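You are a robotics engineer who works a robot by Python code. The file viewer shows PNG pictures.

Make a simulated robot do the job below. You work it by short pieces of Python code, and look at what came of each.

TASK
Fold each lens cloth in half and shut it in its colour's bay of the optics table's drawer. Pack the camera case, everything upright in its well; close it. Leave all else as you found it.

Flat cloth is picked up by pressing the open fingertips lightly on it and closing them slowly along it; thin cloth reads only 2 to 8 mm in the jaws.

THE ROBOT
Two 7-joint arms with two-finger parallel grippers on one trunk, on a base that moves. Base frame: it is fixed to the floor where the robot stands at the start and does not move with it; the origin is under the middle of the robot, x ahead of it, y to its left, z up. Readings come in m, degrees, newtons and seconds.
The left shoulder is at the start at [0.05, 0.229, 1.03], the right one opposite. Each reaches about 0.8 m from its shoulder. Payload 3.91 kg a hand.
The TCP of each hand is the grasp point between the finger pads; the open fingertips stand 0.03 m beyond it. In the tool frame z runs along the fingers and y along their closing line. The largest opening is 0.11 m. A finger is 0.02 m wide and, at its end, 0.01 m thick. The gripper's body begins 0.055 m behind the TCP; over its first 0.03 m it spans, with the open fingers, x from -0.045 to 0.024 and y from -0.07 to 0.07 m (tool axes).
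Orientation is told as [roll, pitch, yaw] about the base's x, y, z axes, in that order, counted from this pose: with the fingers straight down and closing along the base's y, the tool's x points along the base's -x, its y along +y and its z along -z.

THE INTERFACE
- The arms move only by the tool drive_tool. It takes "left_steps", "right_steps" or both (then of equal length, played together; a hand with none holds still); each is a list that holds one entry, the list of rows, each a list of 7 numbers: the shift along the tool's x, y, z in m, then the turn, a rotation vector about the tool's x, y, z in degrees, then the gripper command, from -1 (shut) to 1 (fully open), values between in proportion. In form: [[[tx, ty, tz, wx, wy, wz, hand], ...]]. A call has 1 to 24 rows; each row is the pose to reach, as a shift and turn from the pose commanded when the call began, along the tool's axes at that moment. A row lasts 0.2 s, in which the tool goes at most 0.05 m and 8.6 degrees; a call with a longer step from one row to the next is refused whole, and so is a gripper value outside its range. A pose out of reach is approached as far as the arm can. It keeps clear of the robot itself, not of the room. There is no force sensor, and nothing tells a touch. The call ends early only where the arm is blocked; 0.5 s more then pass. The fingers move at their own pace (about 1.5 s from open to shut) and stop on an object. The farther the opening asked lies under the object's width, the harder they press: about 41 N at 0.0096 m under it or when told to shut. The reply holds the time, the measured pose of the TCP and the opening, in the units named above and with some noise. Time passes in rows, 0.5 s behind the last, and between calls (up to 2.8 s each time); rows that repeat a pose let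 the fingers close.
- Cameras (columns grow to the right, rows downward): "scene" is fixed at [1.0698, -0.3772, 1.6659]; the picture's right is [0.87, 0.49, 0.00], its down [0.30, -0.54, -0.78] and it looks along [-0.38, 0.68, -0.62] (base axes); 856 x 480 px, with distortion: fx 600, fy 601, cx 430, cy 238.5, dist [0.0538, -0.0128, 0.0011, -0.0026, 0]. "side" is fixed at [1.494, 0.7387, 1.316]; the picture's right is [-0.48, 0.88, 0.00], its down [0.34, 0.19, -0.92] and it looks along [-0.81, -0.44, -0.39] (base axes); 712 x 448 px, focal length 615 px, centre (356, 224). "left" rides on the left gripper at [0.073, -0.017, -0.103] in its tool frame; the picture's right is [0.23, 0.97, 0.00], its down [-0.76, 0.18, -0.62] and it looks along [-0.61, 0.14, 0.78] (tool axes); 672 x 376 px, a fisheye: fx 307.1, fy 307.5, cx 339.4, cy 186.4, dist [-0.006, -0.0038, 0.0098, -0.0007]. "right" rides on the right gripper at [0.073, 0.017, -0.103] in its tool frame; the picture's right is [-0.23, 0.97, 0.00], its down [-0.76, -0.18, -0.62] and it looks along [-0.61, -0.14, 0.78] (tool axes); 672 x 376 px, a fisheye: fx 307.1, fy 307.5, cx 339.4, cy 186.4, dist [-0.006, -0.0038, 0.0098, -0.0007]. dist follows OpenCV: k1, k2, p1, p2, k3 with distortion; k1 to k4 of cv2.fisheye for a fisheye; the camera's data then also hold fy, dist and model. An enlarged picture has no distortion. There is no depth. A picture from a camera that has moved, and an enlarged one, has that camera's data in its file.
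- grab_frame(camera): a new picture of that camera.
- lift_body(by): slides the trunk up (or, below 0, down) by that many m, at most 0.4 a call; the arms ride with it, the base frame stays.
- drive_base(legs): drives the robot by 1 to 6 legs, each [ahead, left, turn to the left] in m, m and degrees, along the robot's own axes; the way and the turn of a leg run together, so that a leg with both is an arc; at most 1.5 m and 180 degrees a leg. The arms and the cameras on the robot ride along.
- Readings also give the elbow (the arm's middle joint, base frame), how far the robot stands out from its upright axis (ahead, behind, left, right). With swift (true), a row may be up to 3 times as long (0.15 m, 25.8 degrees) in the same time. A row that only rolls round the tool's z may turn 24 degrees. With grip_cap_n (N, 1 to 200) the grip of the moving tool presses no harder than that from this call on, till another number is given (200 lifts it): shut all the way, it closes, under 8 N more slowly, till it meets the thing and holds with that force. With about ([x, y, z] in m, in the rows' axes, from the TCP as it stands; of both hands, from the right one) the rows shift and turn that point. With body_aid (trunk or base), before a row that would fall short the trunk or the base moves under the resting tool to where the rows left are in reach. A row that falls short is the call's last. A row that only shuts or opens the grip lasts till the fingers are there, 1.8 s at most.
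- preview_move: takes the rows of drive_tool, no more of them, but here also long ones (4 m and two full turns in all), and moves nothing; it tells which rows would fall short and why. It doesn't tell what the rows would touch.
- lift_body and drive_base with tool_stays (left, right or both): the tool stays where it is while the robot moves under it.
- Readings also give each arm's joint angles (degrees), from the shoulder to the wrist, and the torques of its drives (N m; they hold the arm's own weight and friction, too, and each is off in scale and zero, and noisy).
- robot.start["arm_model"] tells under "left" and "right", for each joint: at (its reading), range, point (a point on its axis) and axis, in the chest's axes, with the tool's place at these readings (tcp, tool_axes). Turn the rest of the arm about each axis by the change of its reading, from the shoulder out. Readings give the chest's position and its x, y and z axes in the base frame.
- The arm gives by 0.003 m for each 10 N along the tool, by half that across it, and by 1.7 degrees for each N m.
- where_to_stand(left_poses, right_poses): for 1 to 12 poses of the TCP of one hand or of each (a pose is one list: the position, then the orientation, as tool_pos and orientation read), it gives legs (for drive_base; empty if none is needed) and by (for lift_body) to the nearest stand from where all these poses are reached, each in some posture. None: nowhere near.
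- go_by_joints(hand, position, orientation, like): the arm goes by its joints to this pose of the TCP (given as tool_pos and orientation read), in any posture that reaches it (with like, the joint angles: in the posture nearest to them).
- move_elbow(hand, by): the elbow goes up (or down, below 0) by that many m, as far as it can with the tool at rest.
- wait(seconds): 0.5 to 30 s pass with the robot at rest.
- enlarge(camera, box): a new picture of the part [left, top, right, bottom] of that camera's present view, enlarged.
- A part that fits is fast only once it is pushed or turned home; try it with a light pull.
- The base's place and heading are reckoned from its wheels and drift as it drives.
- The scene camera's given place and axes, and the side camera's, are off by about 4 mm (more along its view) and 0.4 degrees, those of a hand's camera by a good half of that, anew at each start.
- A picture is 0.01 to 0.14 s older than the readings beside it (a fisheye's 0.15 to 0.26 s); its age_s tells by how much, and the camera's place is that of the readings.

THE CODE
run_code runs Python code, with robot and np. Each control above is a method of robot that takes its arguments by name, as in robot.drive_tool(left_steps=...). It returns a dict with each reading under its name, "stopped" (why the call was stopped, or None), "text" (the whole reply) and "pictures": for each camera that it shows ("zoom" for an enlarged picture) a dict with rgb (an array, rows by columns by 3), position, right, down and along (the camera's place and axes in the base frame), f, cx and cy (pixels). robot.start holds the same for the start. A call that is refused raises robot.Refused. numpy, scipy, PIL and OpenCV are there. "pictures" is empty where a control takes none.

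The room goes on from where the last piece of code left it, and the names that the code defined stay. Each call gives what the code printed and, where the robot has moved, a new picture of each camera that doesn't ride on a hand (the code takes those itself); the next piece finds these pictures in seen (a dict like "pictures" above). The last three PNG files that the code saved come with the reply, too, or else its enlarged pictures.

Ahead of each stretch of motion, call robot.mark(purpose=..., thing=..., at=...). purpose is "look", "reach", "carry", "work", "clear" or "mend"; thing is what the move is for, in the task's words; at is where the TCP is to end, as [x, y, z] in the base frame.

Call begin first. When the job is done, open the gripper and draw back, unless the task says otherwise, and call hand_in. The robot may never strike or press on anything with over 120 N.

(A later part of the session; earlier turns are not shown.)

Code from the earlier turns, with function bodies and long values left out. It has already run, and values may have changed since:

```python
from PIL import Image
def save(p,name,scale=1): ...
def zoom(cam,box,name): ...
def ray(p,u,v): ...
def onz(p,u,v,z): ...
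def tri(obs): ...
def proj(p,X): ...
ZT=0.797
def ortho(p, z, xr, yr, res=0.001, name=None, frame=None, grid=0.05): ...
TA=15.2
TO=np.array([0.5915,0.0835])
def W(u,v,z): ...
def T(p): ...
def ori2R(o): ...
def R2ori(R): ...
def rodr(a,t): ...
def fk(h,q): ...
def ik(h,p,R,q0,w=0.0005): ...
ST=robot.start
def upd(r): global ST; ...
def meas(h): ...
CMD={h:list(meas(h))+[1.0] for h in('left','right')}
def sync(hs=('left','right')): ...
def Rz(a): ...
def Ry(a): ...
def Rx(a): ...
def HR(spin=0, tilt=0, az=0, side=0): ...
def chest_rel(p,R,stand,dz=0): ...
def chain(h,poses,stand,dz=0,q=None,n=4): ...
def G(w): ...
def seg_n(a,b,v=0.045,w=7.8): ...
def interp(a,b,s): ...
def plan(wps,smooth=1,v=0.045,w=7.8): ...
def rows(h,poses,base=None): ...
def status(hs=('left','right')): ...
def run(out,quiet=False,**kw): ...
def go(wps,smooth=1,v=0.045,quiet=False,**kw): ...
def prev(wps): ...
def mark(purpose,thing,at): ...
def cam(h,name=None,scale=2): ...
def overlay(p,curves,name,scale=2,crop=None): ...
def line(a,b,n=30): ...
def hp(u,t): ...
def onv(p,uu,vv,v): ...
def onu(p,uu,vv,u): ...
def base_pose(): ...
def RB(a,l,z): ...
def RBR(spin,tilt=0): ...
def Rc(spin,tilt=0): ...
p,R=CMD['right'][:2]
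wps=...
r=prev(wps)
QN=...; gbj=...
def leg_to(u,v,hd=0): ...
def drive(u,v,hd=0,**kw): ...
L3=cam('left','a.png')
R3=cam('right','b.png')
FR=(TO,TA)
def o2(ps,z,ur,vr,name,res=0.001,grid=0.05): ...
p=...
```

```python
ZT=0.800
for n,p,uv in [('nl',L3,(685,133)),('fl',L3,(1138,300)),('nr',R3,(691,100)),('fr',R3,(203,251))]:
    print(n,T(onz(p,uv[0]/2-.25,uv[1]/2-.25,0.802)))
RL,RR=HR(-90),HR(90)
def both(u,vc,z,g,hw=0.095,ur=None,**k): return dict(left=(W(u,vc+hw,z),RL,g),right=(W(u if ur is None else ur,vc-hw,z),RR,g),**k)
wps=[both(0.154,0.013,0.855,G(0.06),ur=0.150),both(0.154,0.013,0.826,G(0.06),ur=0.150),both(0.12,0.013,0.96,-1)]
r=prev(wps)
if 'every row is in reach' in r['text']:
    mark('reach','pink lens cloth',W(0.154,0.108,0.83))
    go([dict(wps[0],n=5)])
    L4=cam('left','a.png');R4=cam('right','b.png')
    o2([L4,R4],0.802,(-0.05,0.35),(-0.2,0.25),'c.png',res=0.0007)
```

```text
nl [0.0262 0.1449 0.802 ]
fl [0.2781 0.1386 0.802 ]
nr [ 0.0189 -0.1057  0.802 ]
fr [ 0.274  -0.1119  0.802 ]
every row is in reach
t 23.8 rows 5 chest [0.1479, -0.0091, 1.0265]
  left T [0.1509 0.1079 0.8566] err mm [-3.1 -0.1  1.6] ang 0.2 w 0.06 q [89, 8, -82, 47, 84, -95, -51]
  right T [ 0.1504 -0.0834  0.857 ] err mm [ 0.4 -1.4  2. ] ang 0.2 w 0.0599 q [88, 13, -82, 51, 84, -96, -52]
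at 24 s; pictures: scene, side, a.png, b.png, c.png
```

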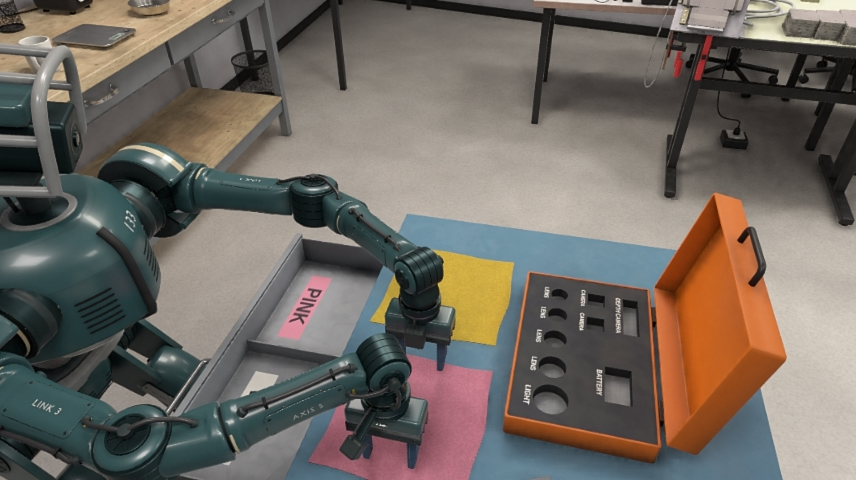

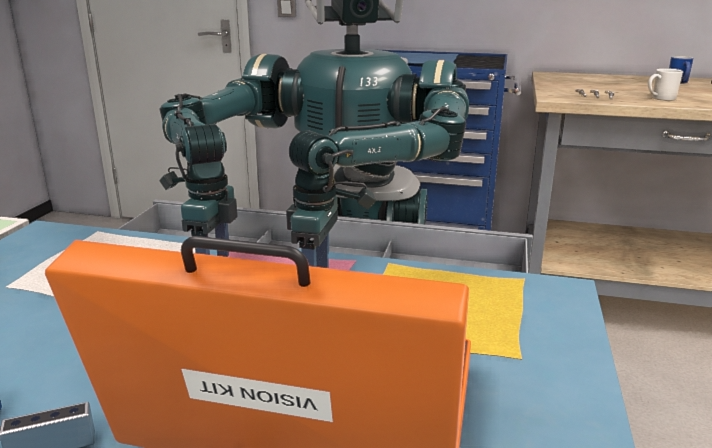

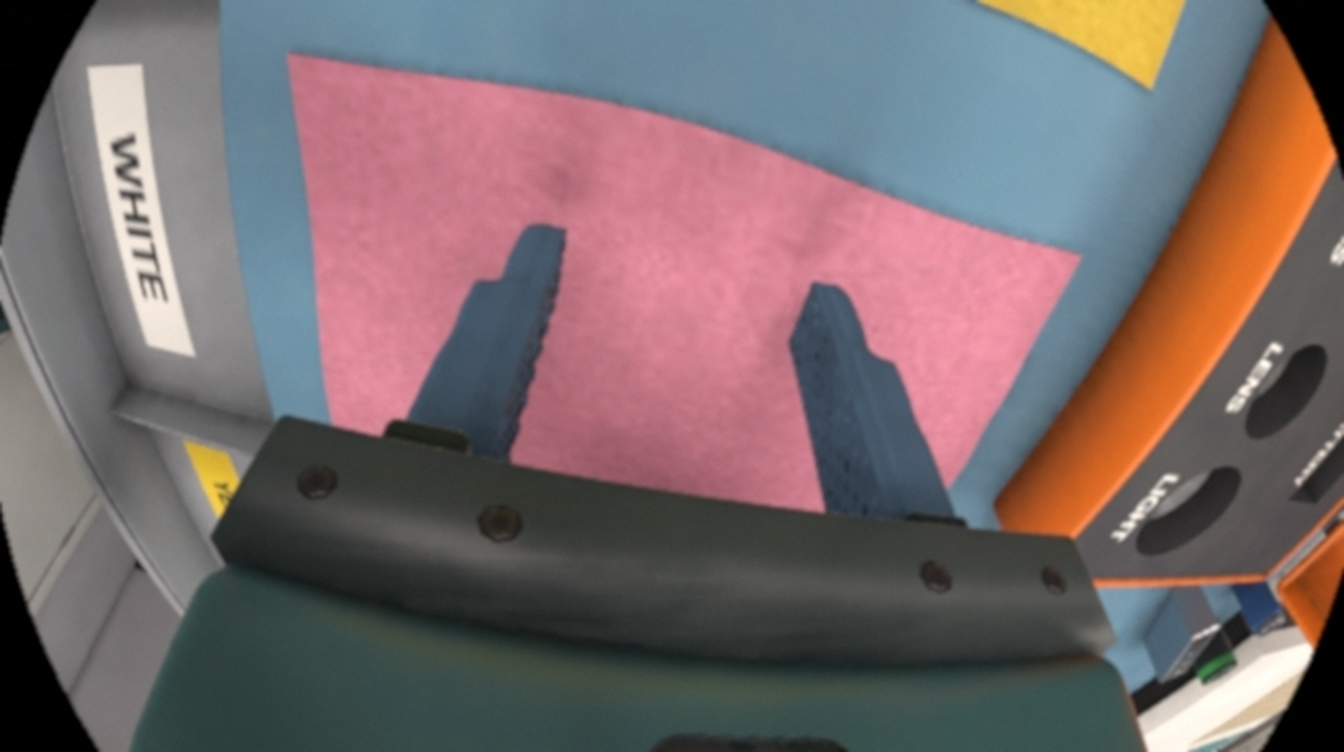

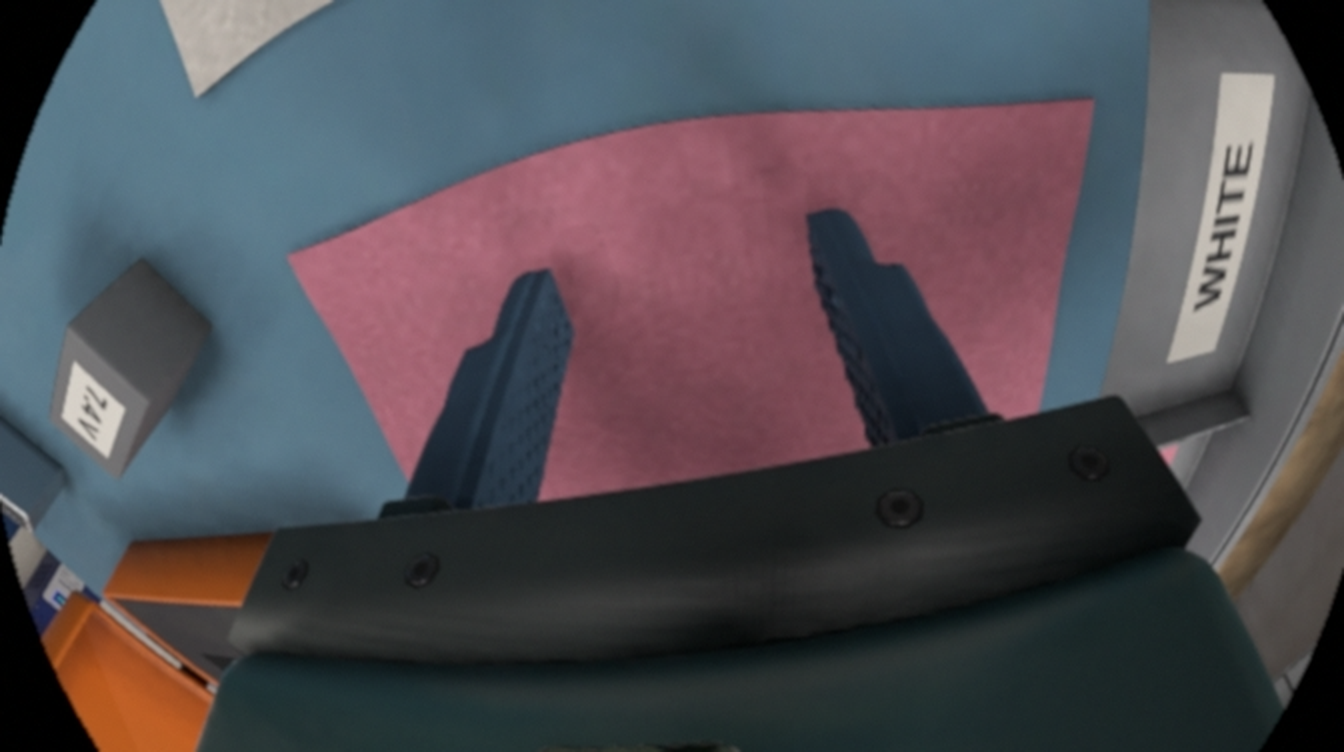

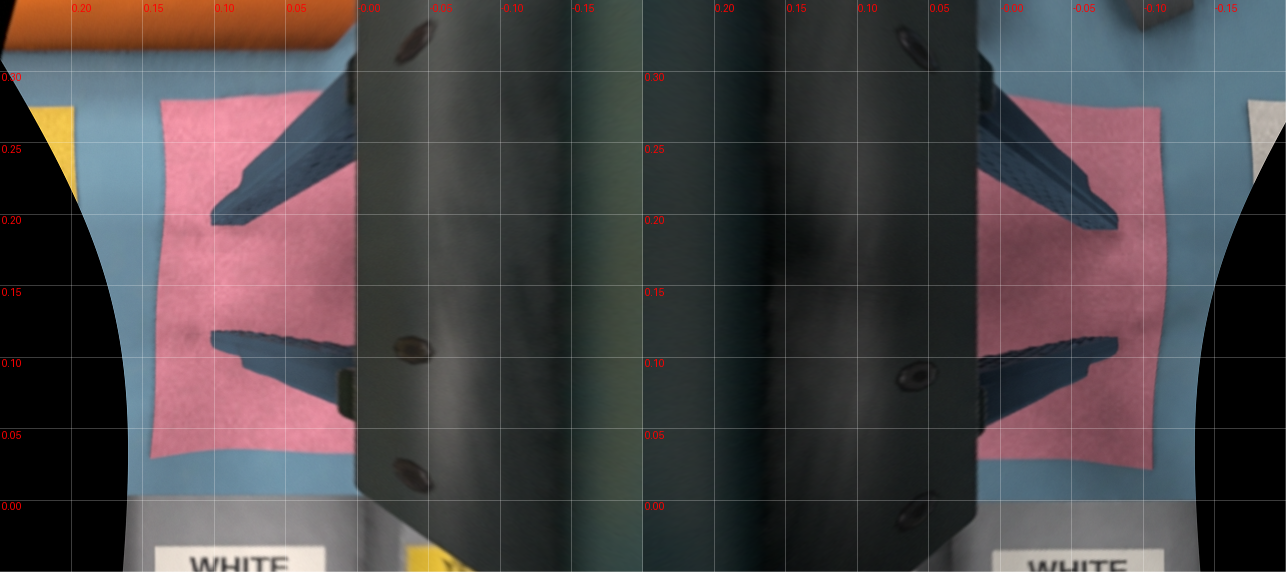

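```python
def h2(u,v): return u/2-.25,v/2-.25
for n,o in [('nl',[(L3,*h2(685,133)),(L4,*h2(288,53))]),('fl',[(L3,*h2(1138,300)),(L4,*h2(1082,257))]),('nr',[(R3,*h2(691,100)),(R4,*h2(1094,99))]),('fr',[(R3,*h2(203,251)),(R4,*h2(288,257))])]:
    x,e=tri(o);print(n,T(x),e, T(onz(*o[1],0.802)))
def tips(h):
    p,R=meas(h);w=ST[h+'_grip_width']/2; return [np.array([p+R@np.array([x,s*w,z]) for x,z in[(0.01,0),(0.01,0.03),(-0.01,0.03),(-0.01,0)]]) for s in(1,-1)]
overlay(L4,tips('left'),'a.png',scale=5,crop=(230,90,470,230))
overlay(R4,tips('right'),'b.png',scale=5,crop=(230,90,470,230))
print(ST['left_joint torques'],ST['right_joint torques'])
```

```text
nl [0.0265 0.1438 0.7973] [0.0002, 0.0002] [0.0297 0.1451 0.802 ]
fl [0.2907 0.135  0.7913] [0.0003, 0.0003] [0.2806 0.1376 0.802 ]
nr [ 0.019  -0.1051  0.7988] [0.0001, 0.0001] [ 0.0214 -0.1062  0.802 ]
fr [ 0.2734 -0.1117  0.8027] [0.0004, 0.0004] [ 0.2743 -0.1112  0.802 ]
[16.41, -0.01, 3.95, -0.21, -0.1, 0.11, 0.05] [16.84, -0.14, 4.53, 0.78, -0.09, 0.08, 0.03]
at 24 s; pictures: a.png, b.png
```

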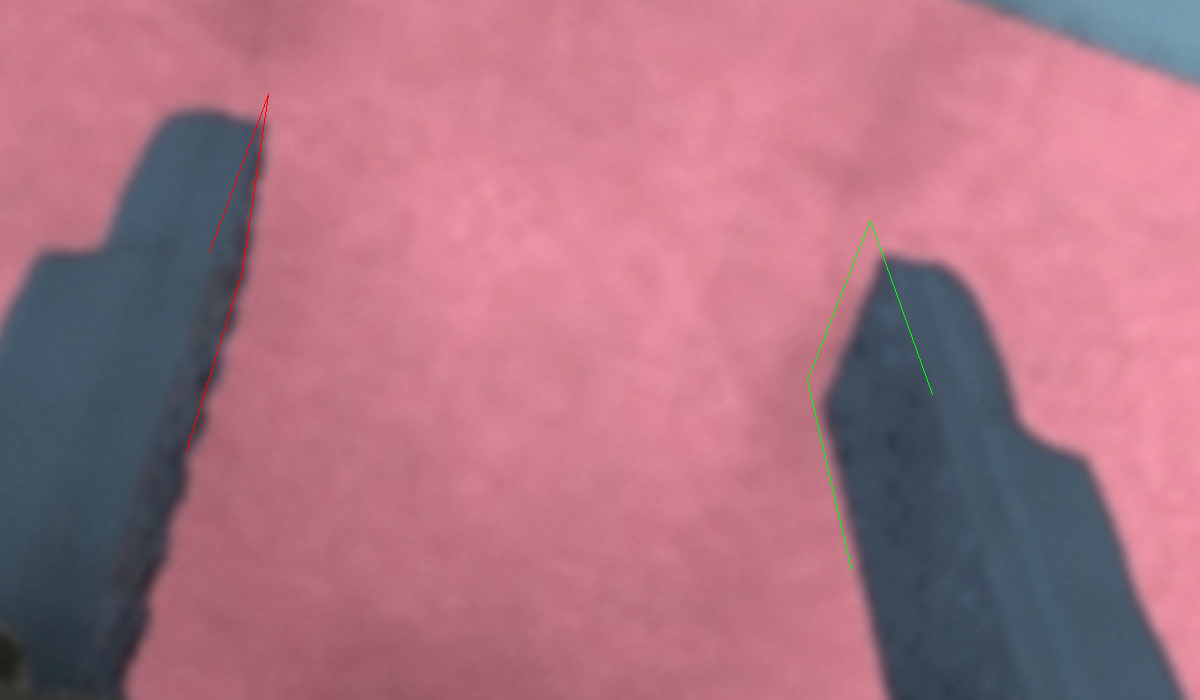

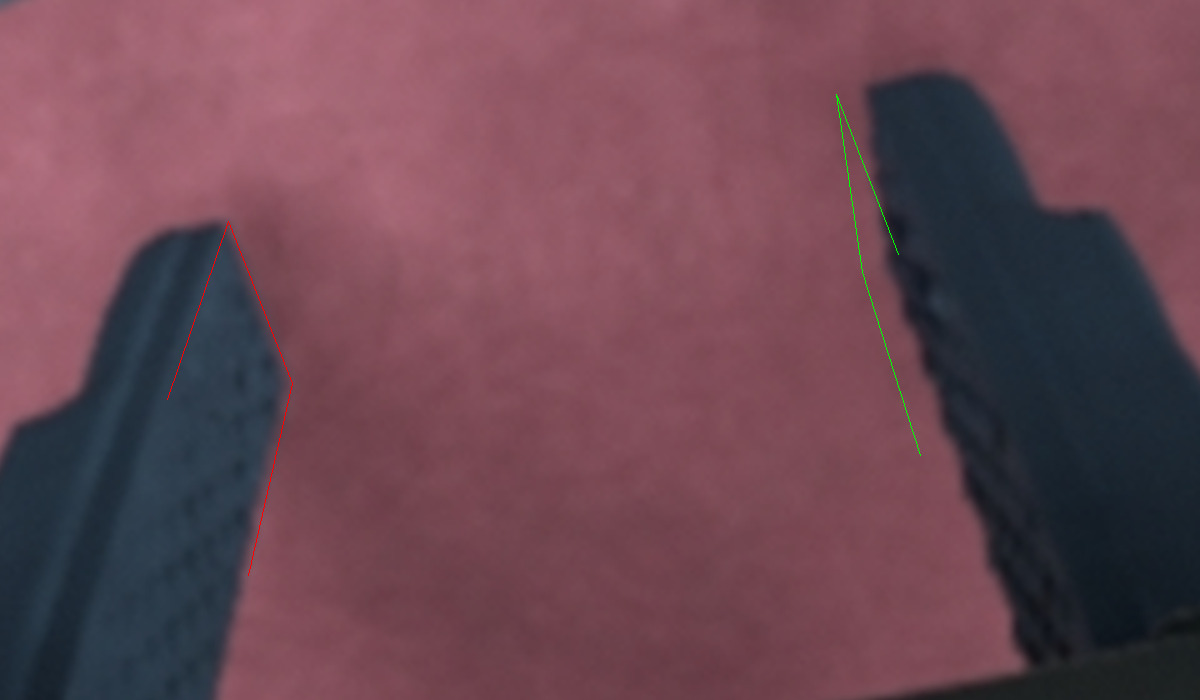

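```python
sync()
tq0={h:np.array(ST[h+'_joint torques']) for h in('left','right')}
go([both(0.154,0.013,0.838,G(0.06),ur=0.149),both(0.154,0.013,0.8275,G(0.06),ur=0.149,n=2)],smooth=0)
for h in tq0: print(np.array(ST[h+'_joint torques'])-tq0[h])
print(ST['chest position'])
```

```text
t 24.9 rows 3 chest [0.1482, -0.0104, 1.0283]
  left T [0.1555 0.1067 0.8315] err mm [ 1.5 -1.3  4. ] ang 0.4 w 0.06 q [87, 7, -85, 45, 85, -92, -53]
  right T [ 0.1486 -0.0811  0.8316] err mm [-0.4  0.9  4.1] ang 0.2 w 0.06 q [87, 13, -85, 52, 85, -92, -51]
[-5.35 -1.9  -1.74 -0.03  0.5   0.21 -0.06]
[-4.74 -0.7  -1.68  0.    0.37  0.   -0.08]
[0.1482, -0.0104, 1.0283]
at 25 s; pictures: scene, side
```

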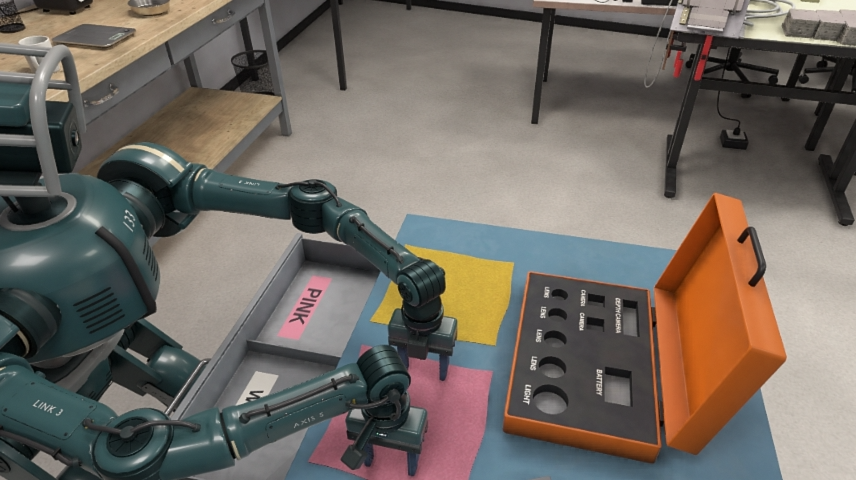

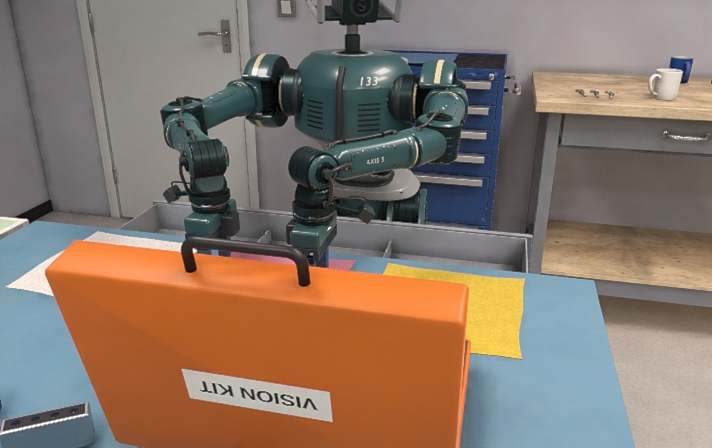

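```python
mark('work','pink lens cloth',W(0.154,0.108,0.83))
def grips(g,n=1): return dict(left=(None,None,g),right=(None,None,g),n=n)
go([grips(-1,8)],smooth=0,grip_cap_n=25)
L5=cam('left','a.png');R5=cam('right','b.png')
zs=zoom('scene',[290,330,520,480],'c.png')
```

```text
t 29.2 rows 8 chest [0.1484, -0.0103, 1.0279]
  left T [0.1589 0.1071 0.8306] err mm [ 4.9 -0.9  3.1] ang 0.9 w 0.0025 q [87, 7, -85, 45, 84, -91, -53]
  right T [ 0.1492 -0.0776  0.8326] err mm [0.2 4.4 5.1] ang 0.5 w 0.0024 q [87, 13, -85, 52, 85, -91, -51]
at 29 s; pictures: scene, side, a.png, b.png, c.png
```

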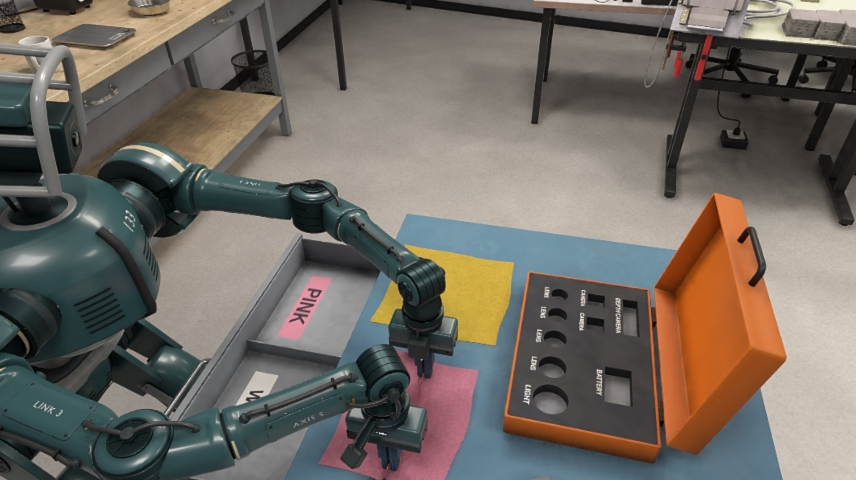

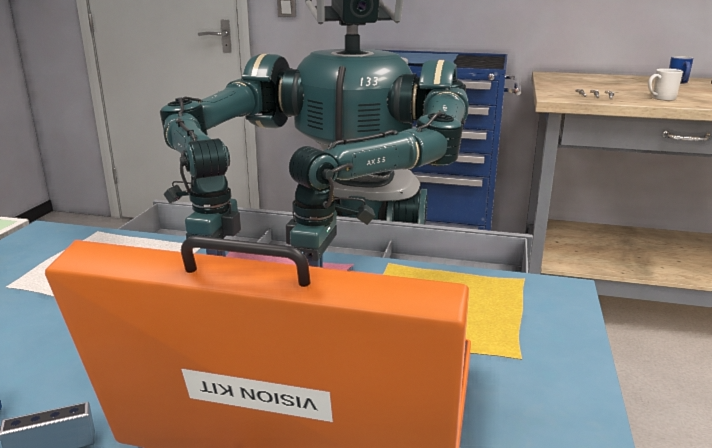

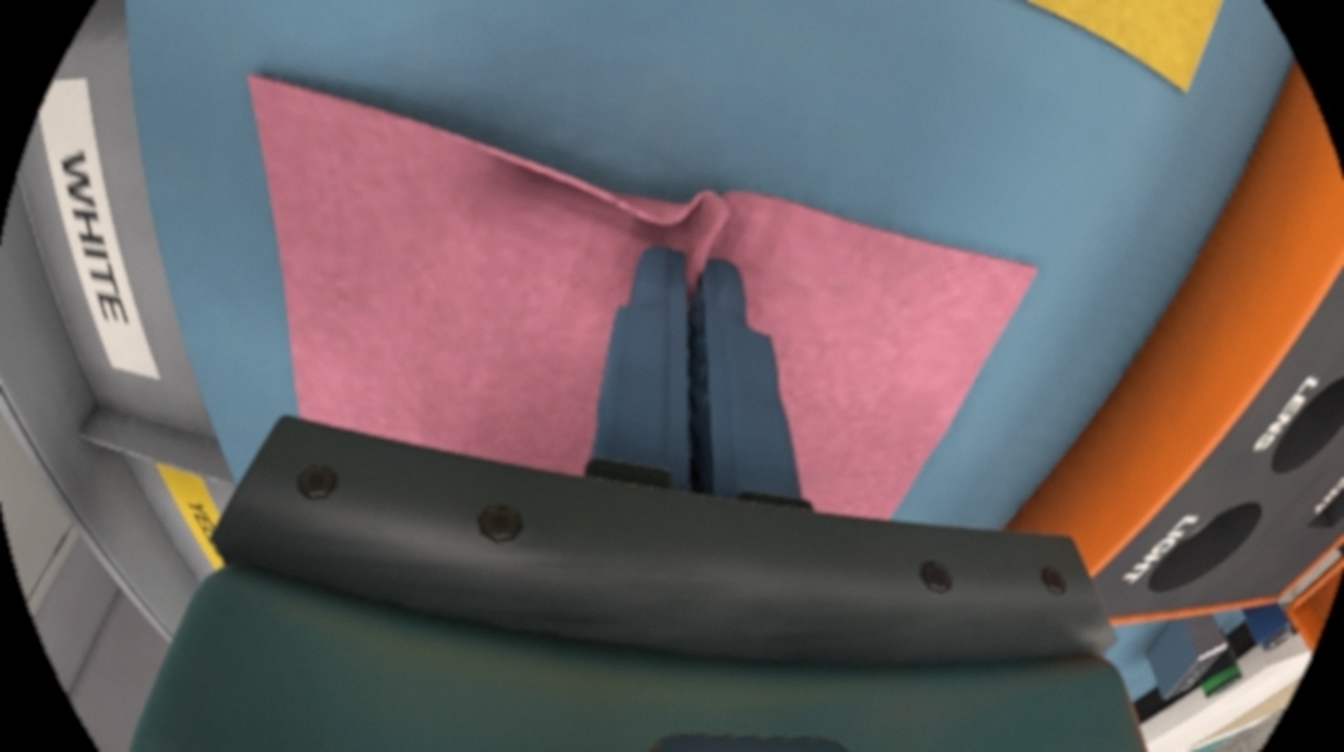

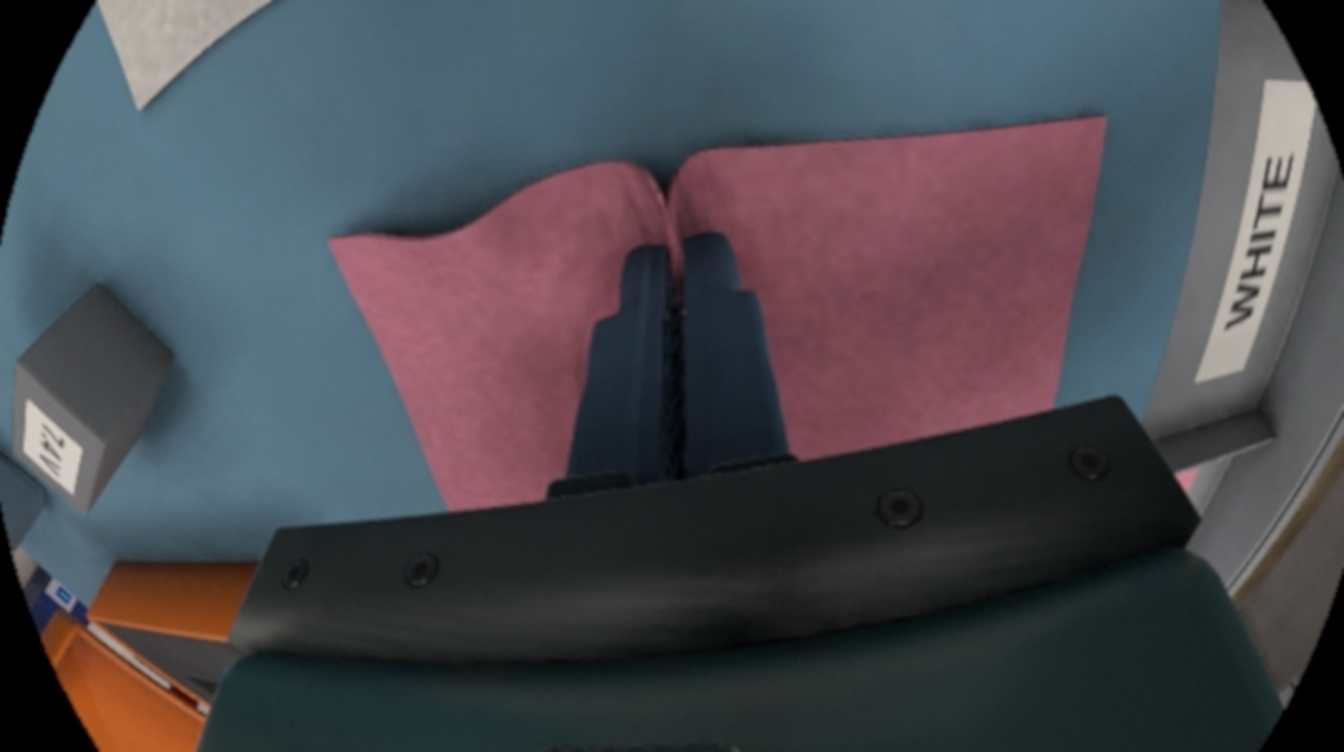

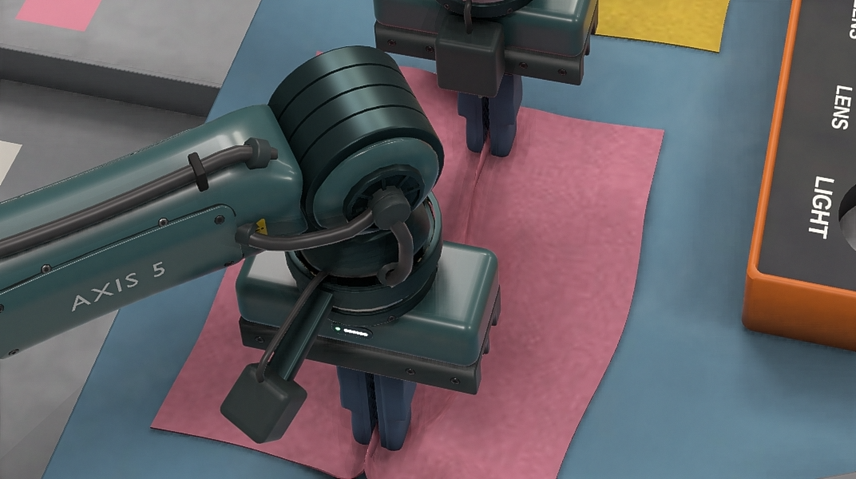

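```python
mark('work','pink lens cloth',W(0.13,0.106,0.965))
go([both(0.152,0.013,0.88,-1,ur=0.150,hw=0.094,v=0.025),both(0.13,0.013,0.965,-1,hw=0.093,v=0.03)])
L6=cam('left','a.png');R6=cam('right','b.png')
zs=zoom('scene',[260,280,520,480],'c.png')
```

```text
t 30.9 rows 6 chest [0.1488, -0.0107, 1.0289]
  left T [0.1307 0.1073 0.9632] err mm [ 0.7  1.3 -1.8] ang 0.2 w 0.0025 q [99, 10, -80, 51, 89, -104, -48]
  right T [ 0.1271 -0.0768  0.9648] err mm [-2.9  3.2 -0.2] ang 0.3 w 0.0024 q [98, 14, -78, 56, 89, -105, -47]
at 33 s; pictures: scene, side, a.png, b.png, c.png
```

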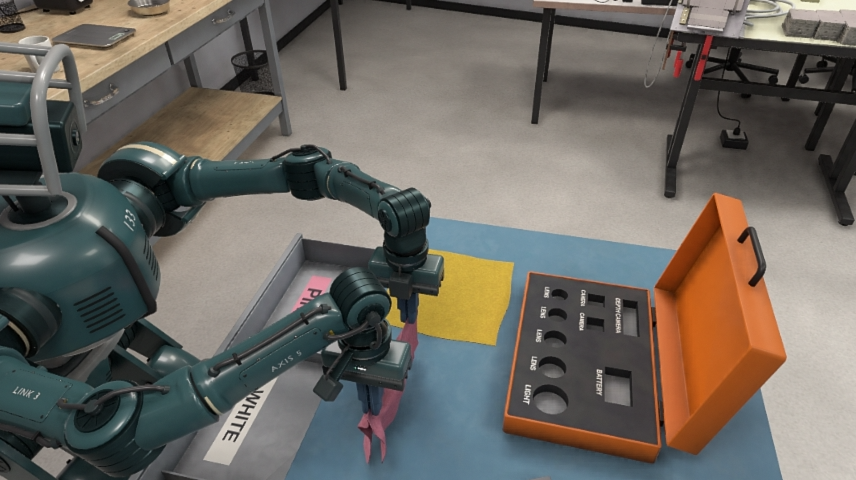

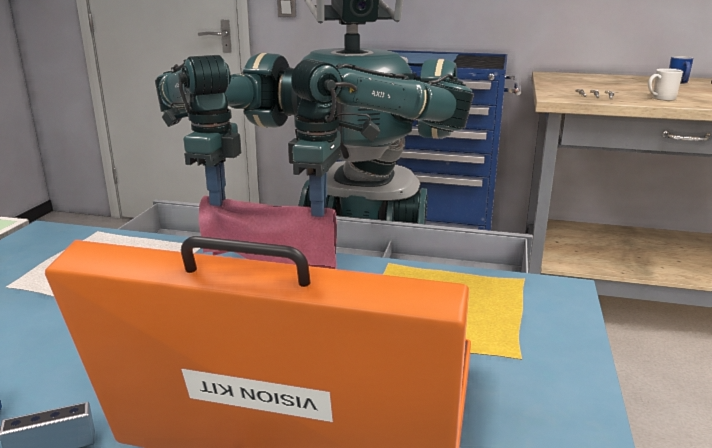

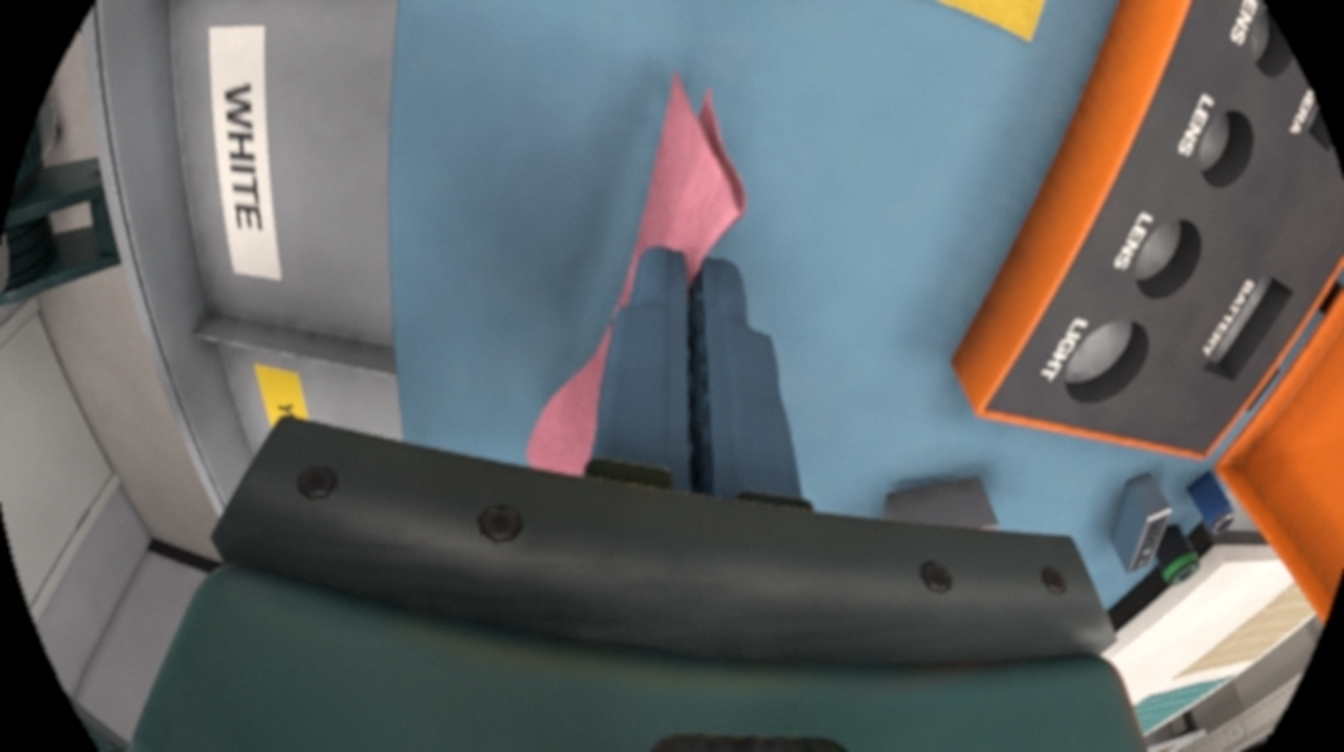

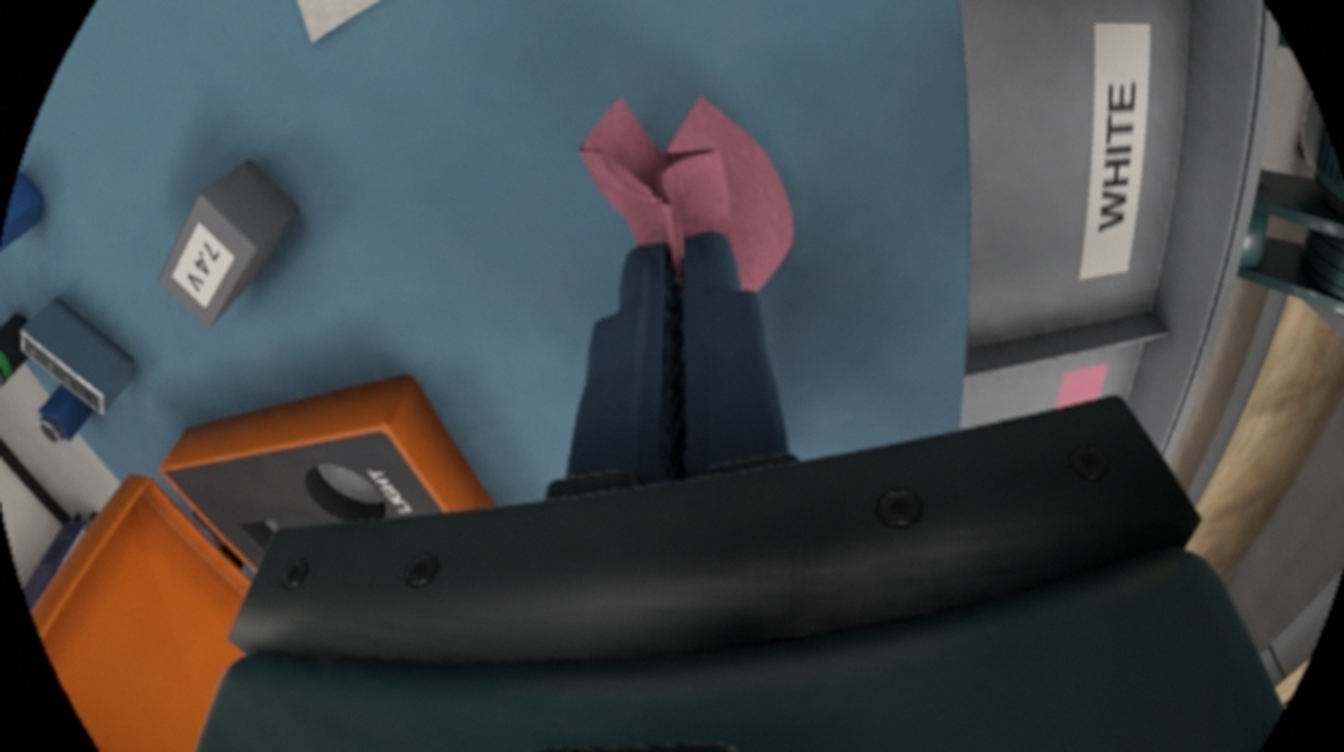

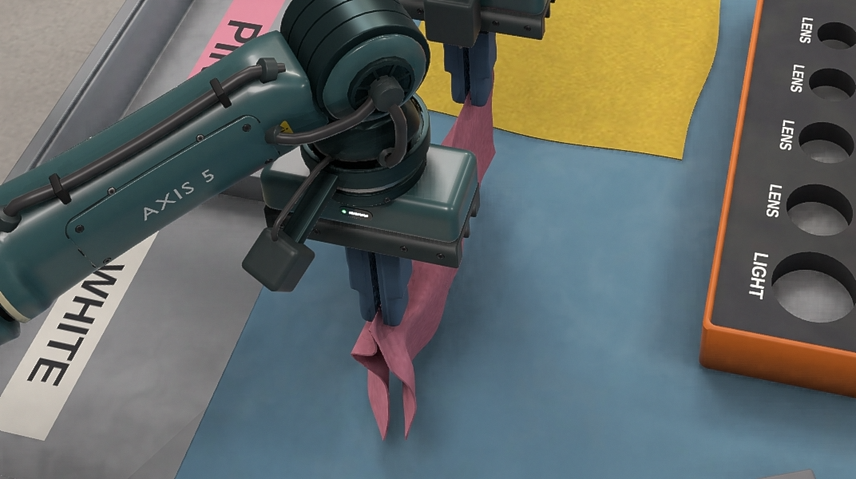

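```python
mark('carry','pink lens cloth',W(-0.185,0.41,0.735))
go([both(-0.005,0.018,0.95,-1,hw=0.094,v=0.035)])
drive(-0.49,0.322)
status()
L7=cam('left','a.png');R7=cam('right','b.png')
o2([L7,R7],0.696,(-0.3,0.1),(0.1,0.55),'c.png',res=0.0007)
```

```text
t 34.1 rows 4 chest [0.1488, -0.0107, 1.0284]
  left T [-0.002   0.1132  0.9475] err mm [ 3.   1.2 -2.5] ang 0.4 w 0.0025 q [98, 28, -80, 96, 98, -102, -20]
  right T [-0.0057 -0.0743  0.9489] err mm [-0.7  1.7 -1.1] ang 0.4 w 0.0024 q [98, 30, -80, 98, 98, -103, -20]
drive None t 37.5 base T [-0.4991  0.3281  0.    ] hd -0.2 chest [0.0265, 0.2717, 1.0282]
  left T [-0.0452  0.4161  0.9482] err mm [0. 0. 0.] ang 0.0 w 0.0025 q [98, 28, -80, 96, 98, -102, -20]
  right T [-0.0491  0.2289  0.9481] err mm [0. 0. 0.] ang 0.0 w 0.0024 q [97, 30, -80, 98, 98, -103, -20]
at 39 s; pictures: scene, side, a.png, b.png, c.png
```

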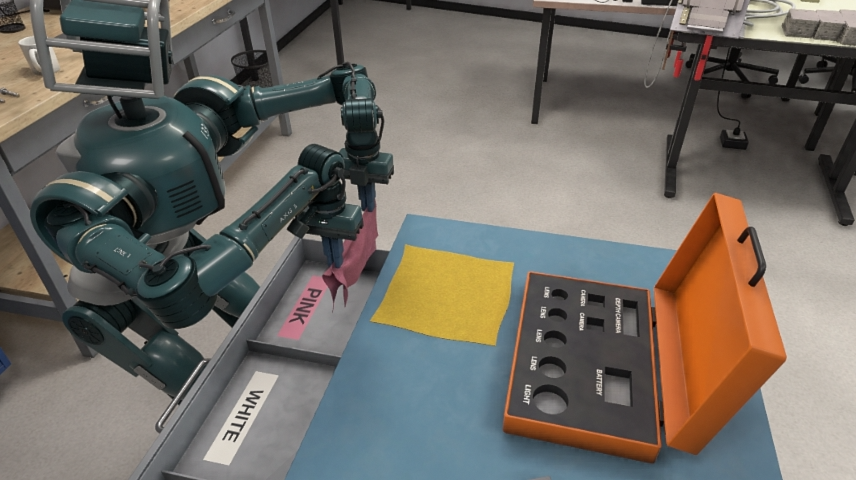

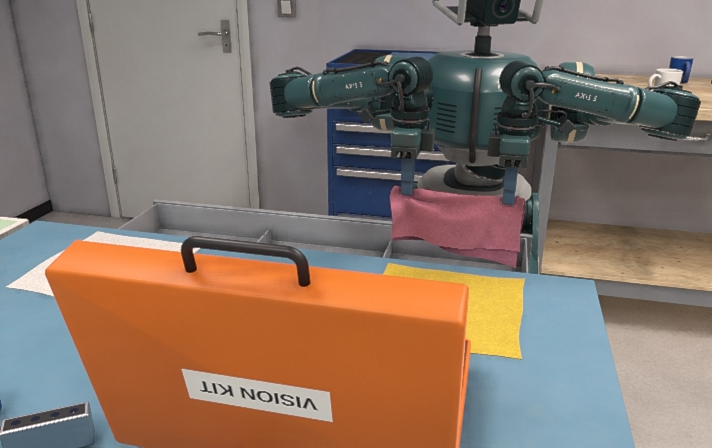

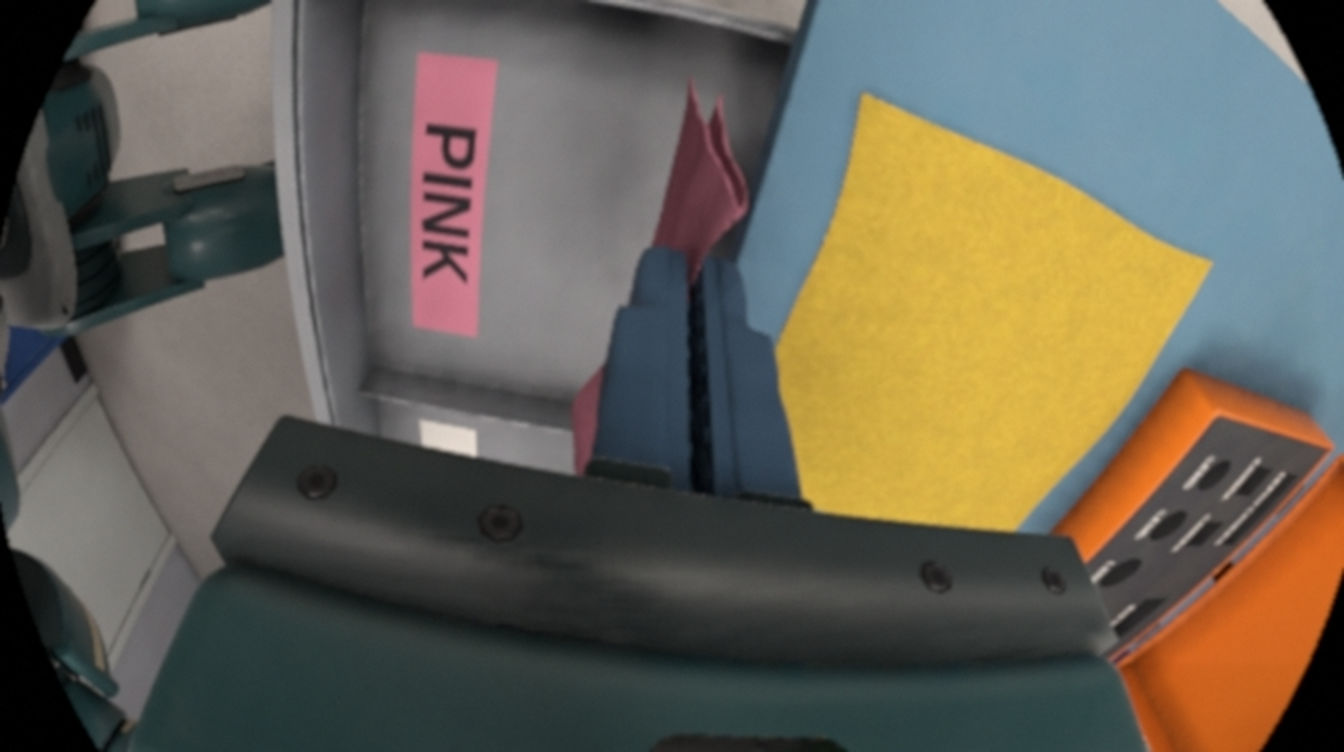

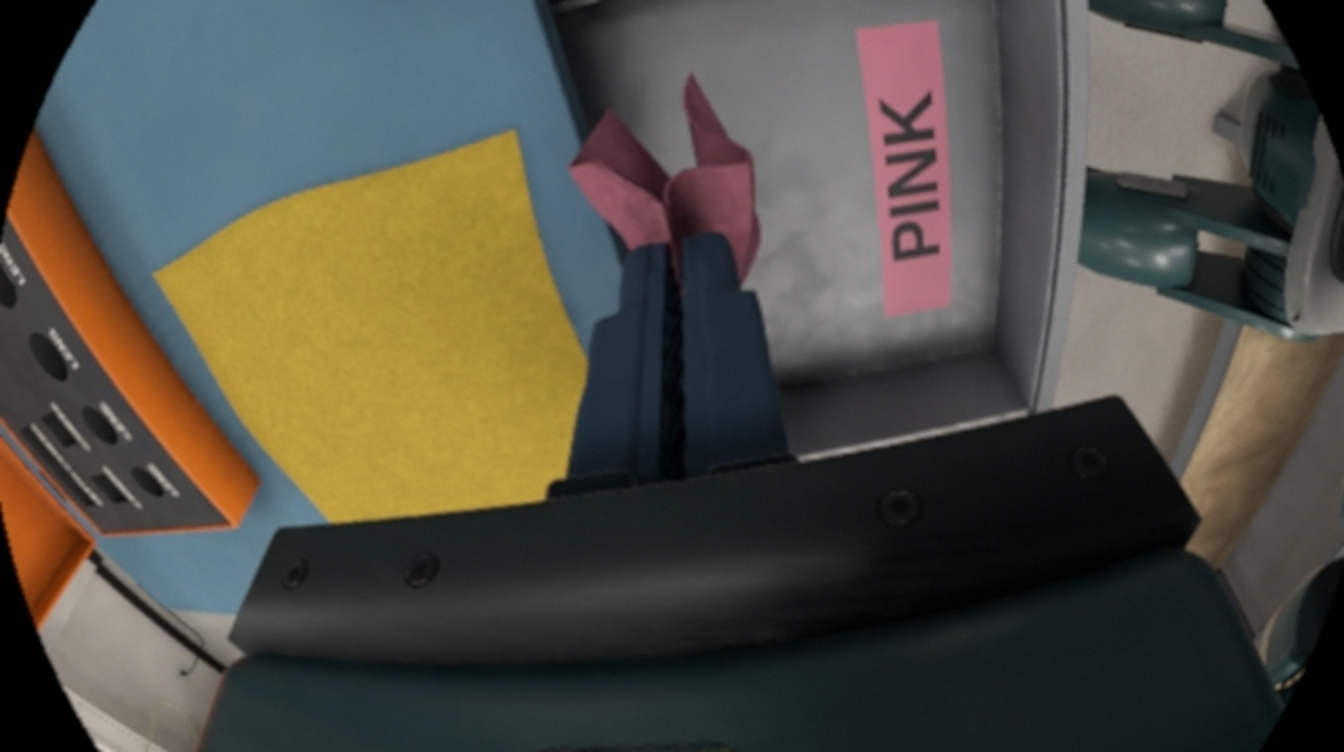

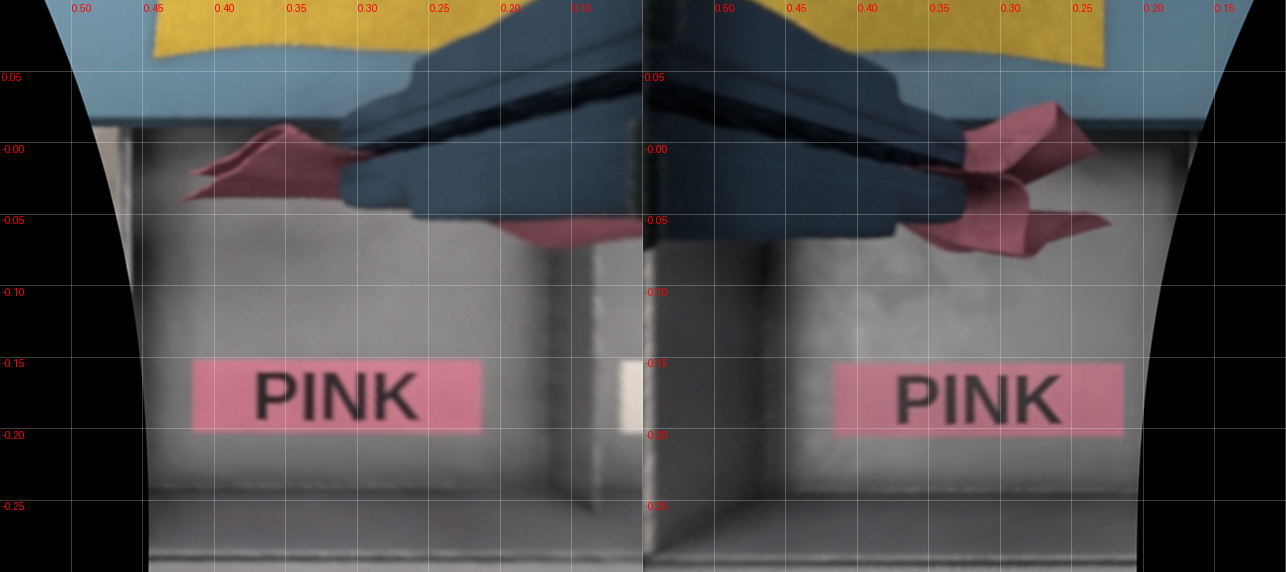

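```python
z1=zoom('side',[370,160,550,280],'a.png')
z2=zoom('scene',[290,190,420,330],'b.png')
```

```text
at 39 s; pictures: a.png, b.png
```

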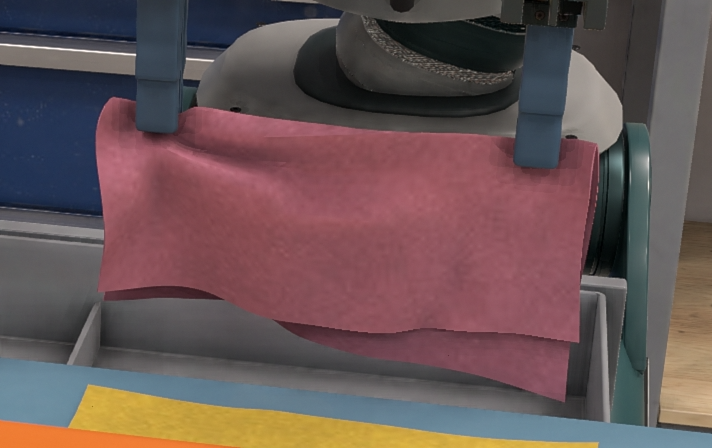

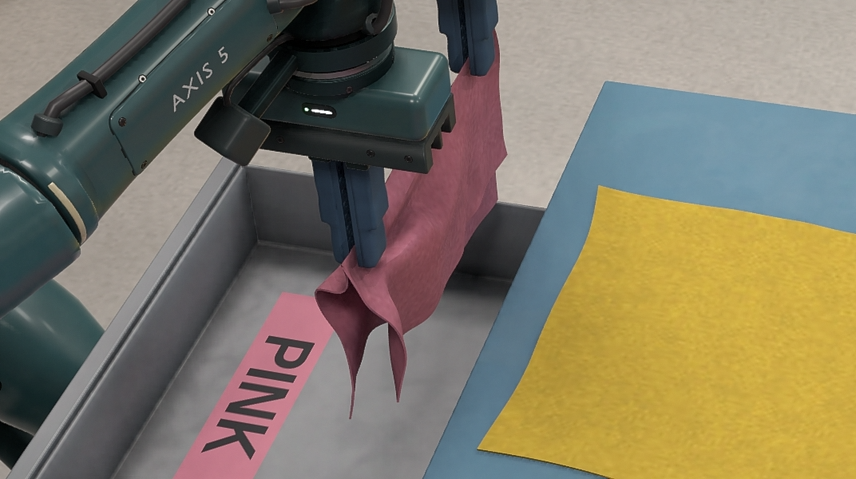

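```python
for n,o in [('L near',[(z1,566,400),(L7,*h2(690,78))]),('L far',[(z1,580,341),(L7,*h2(721,95)),(z2,507,155)]),('R near',[(z1,104,300),(z2,351,418),(R7,*h2(692,72))]),('R far',[(z1,99,291),(z2,398,402),(R7,*h2(610,108))]),('tipL',[(z1,537,167),(z2,484,75)]),('tipR',[(z1,156,132),(z2,368,266)])]:
    x,e=tri(o);print(n,T(x),e)
```

```text
L near [-0.0451  0.4439  0.7857] [0.0027, 0.0027]
L far [-0.0332  0.4469  0.823 ] [0.0028, 0.003, 0.0025]
R near [-0.0555  0.204   0.8085] [0.0022, 0.0061, 0.0056]
R far [-0.0248  0.2063  0.8269] [0.0028, 0.0052, 0.0047]
tipL [-0.0326  0.4184  0.9112] [0.0036, 0.0036]
tipR [-0.039   0.2303  0.9108] [0.0036, 0.0036]
at 39 s; pictures: none, as the robot has not moved
```

```python
ZF=0.698
def lay(vc,du=0,hw=0.094):
    P=[(-0.032,0.145),(-0.06,0.112),(-0.095,0.085),(-0.13,0.058),(-0.162,0.03),(-0.188,0.009)]
    return [both(u+du,vc,ZF+0.03+h,-1,hw=hw,v=(0.04 if i==0 else 0.025)) for i,(u,h) in enumerate(P)]
wps=lay(0.314)
r=prev(wps)
if 'every row is in reach' in r['text']:
    mark('carry','pink lens cloth',wps[-1]['left'][0])
    go(wps)
    L8=cam('left','a.png');R8=cam('right','b.png')
    z2=zoom('scene',[230,220,410,370],'c.png')
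```

```text
every row is in reach
t 41.8 rows 12 chest [0.0261, 0.2733, 1.0273]
  left T [-0.188   0.4067  0.7374] err mm [-0.  -1.3  0.4] ang 0.2 w 0.0025 q [76, 32, -97, 125, 72, -85, 5]
  right T [-0.1869  0.2214  0.7399] err mm [1.1 1.4 2.9] ang 0.2 w 0.0024 q [75, 39, -96, 129, 71, -85, 1]
at 42 s; pictures: scene, side, a.png, b.png, c.png
```

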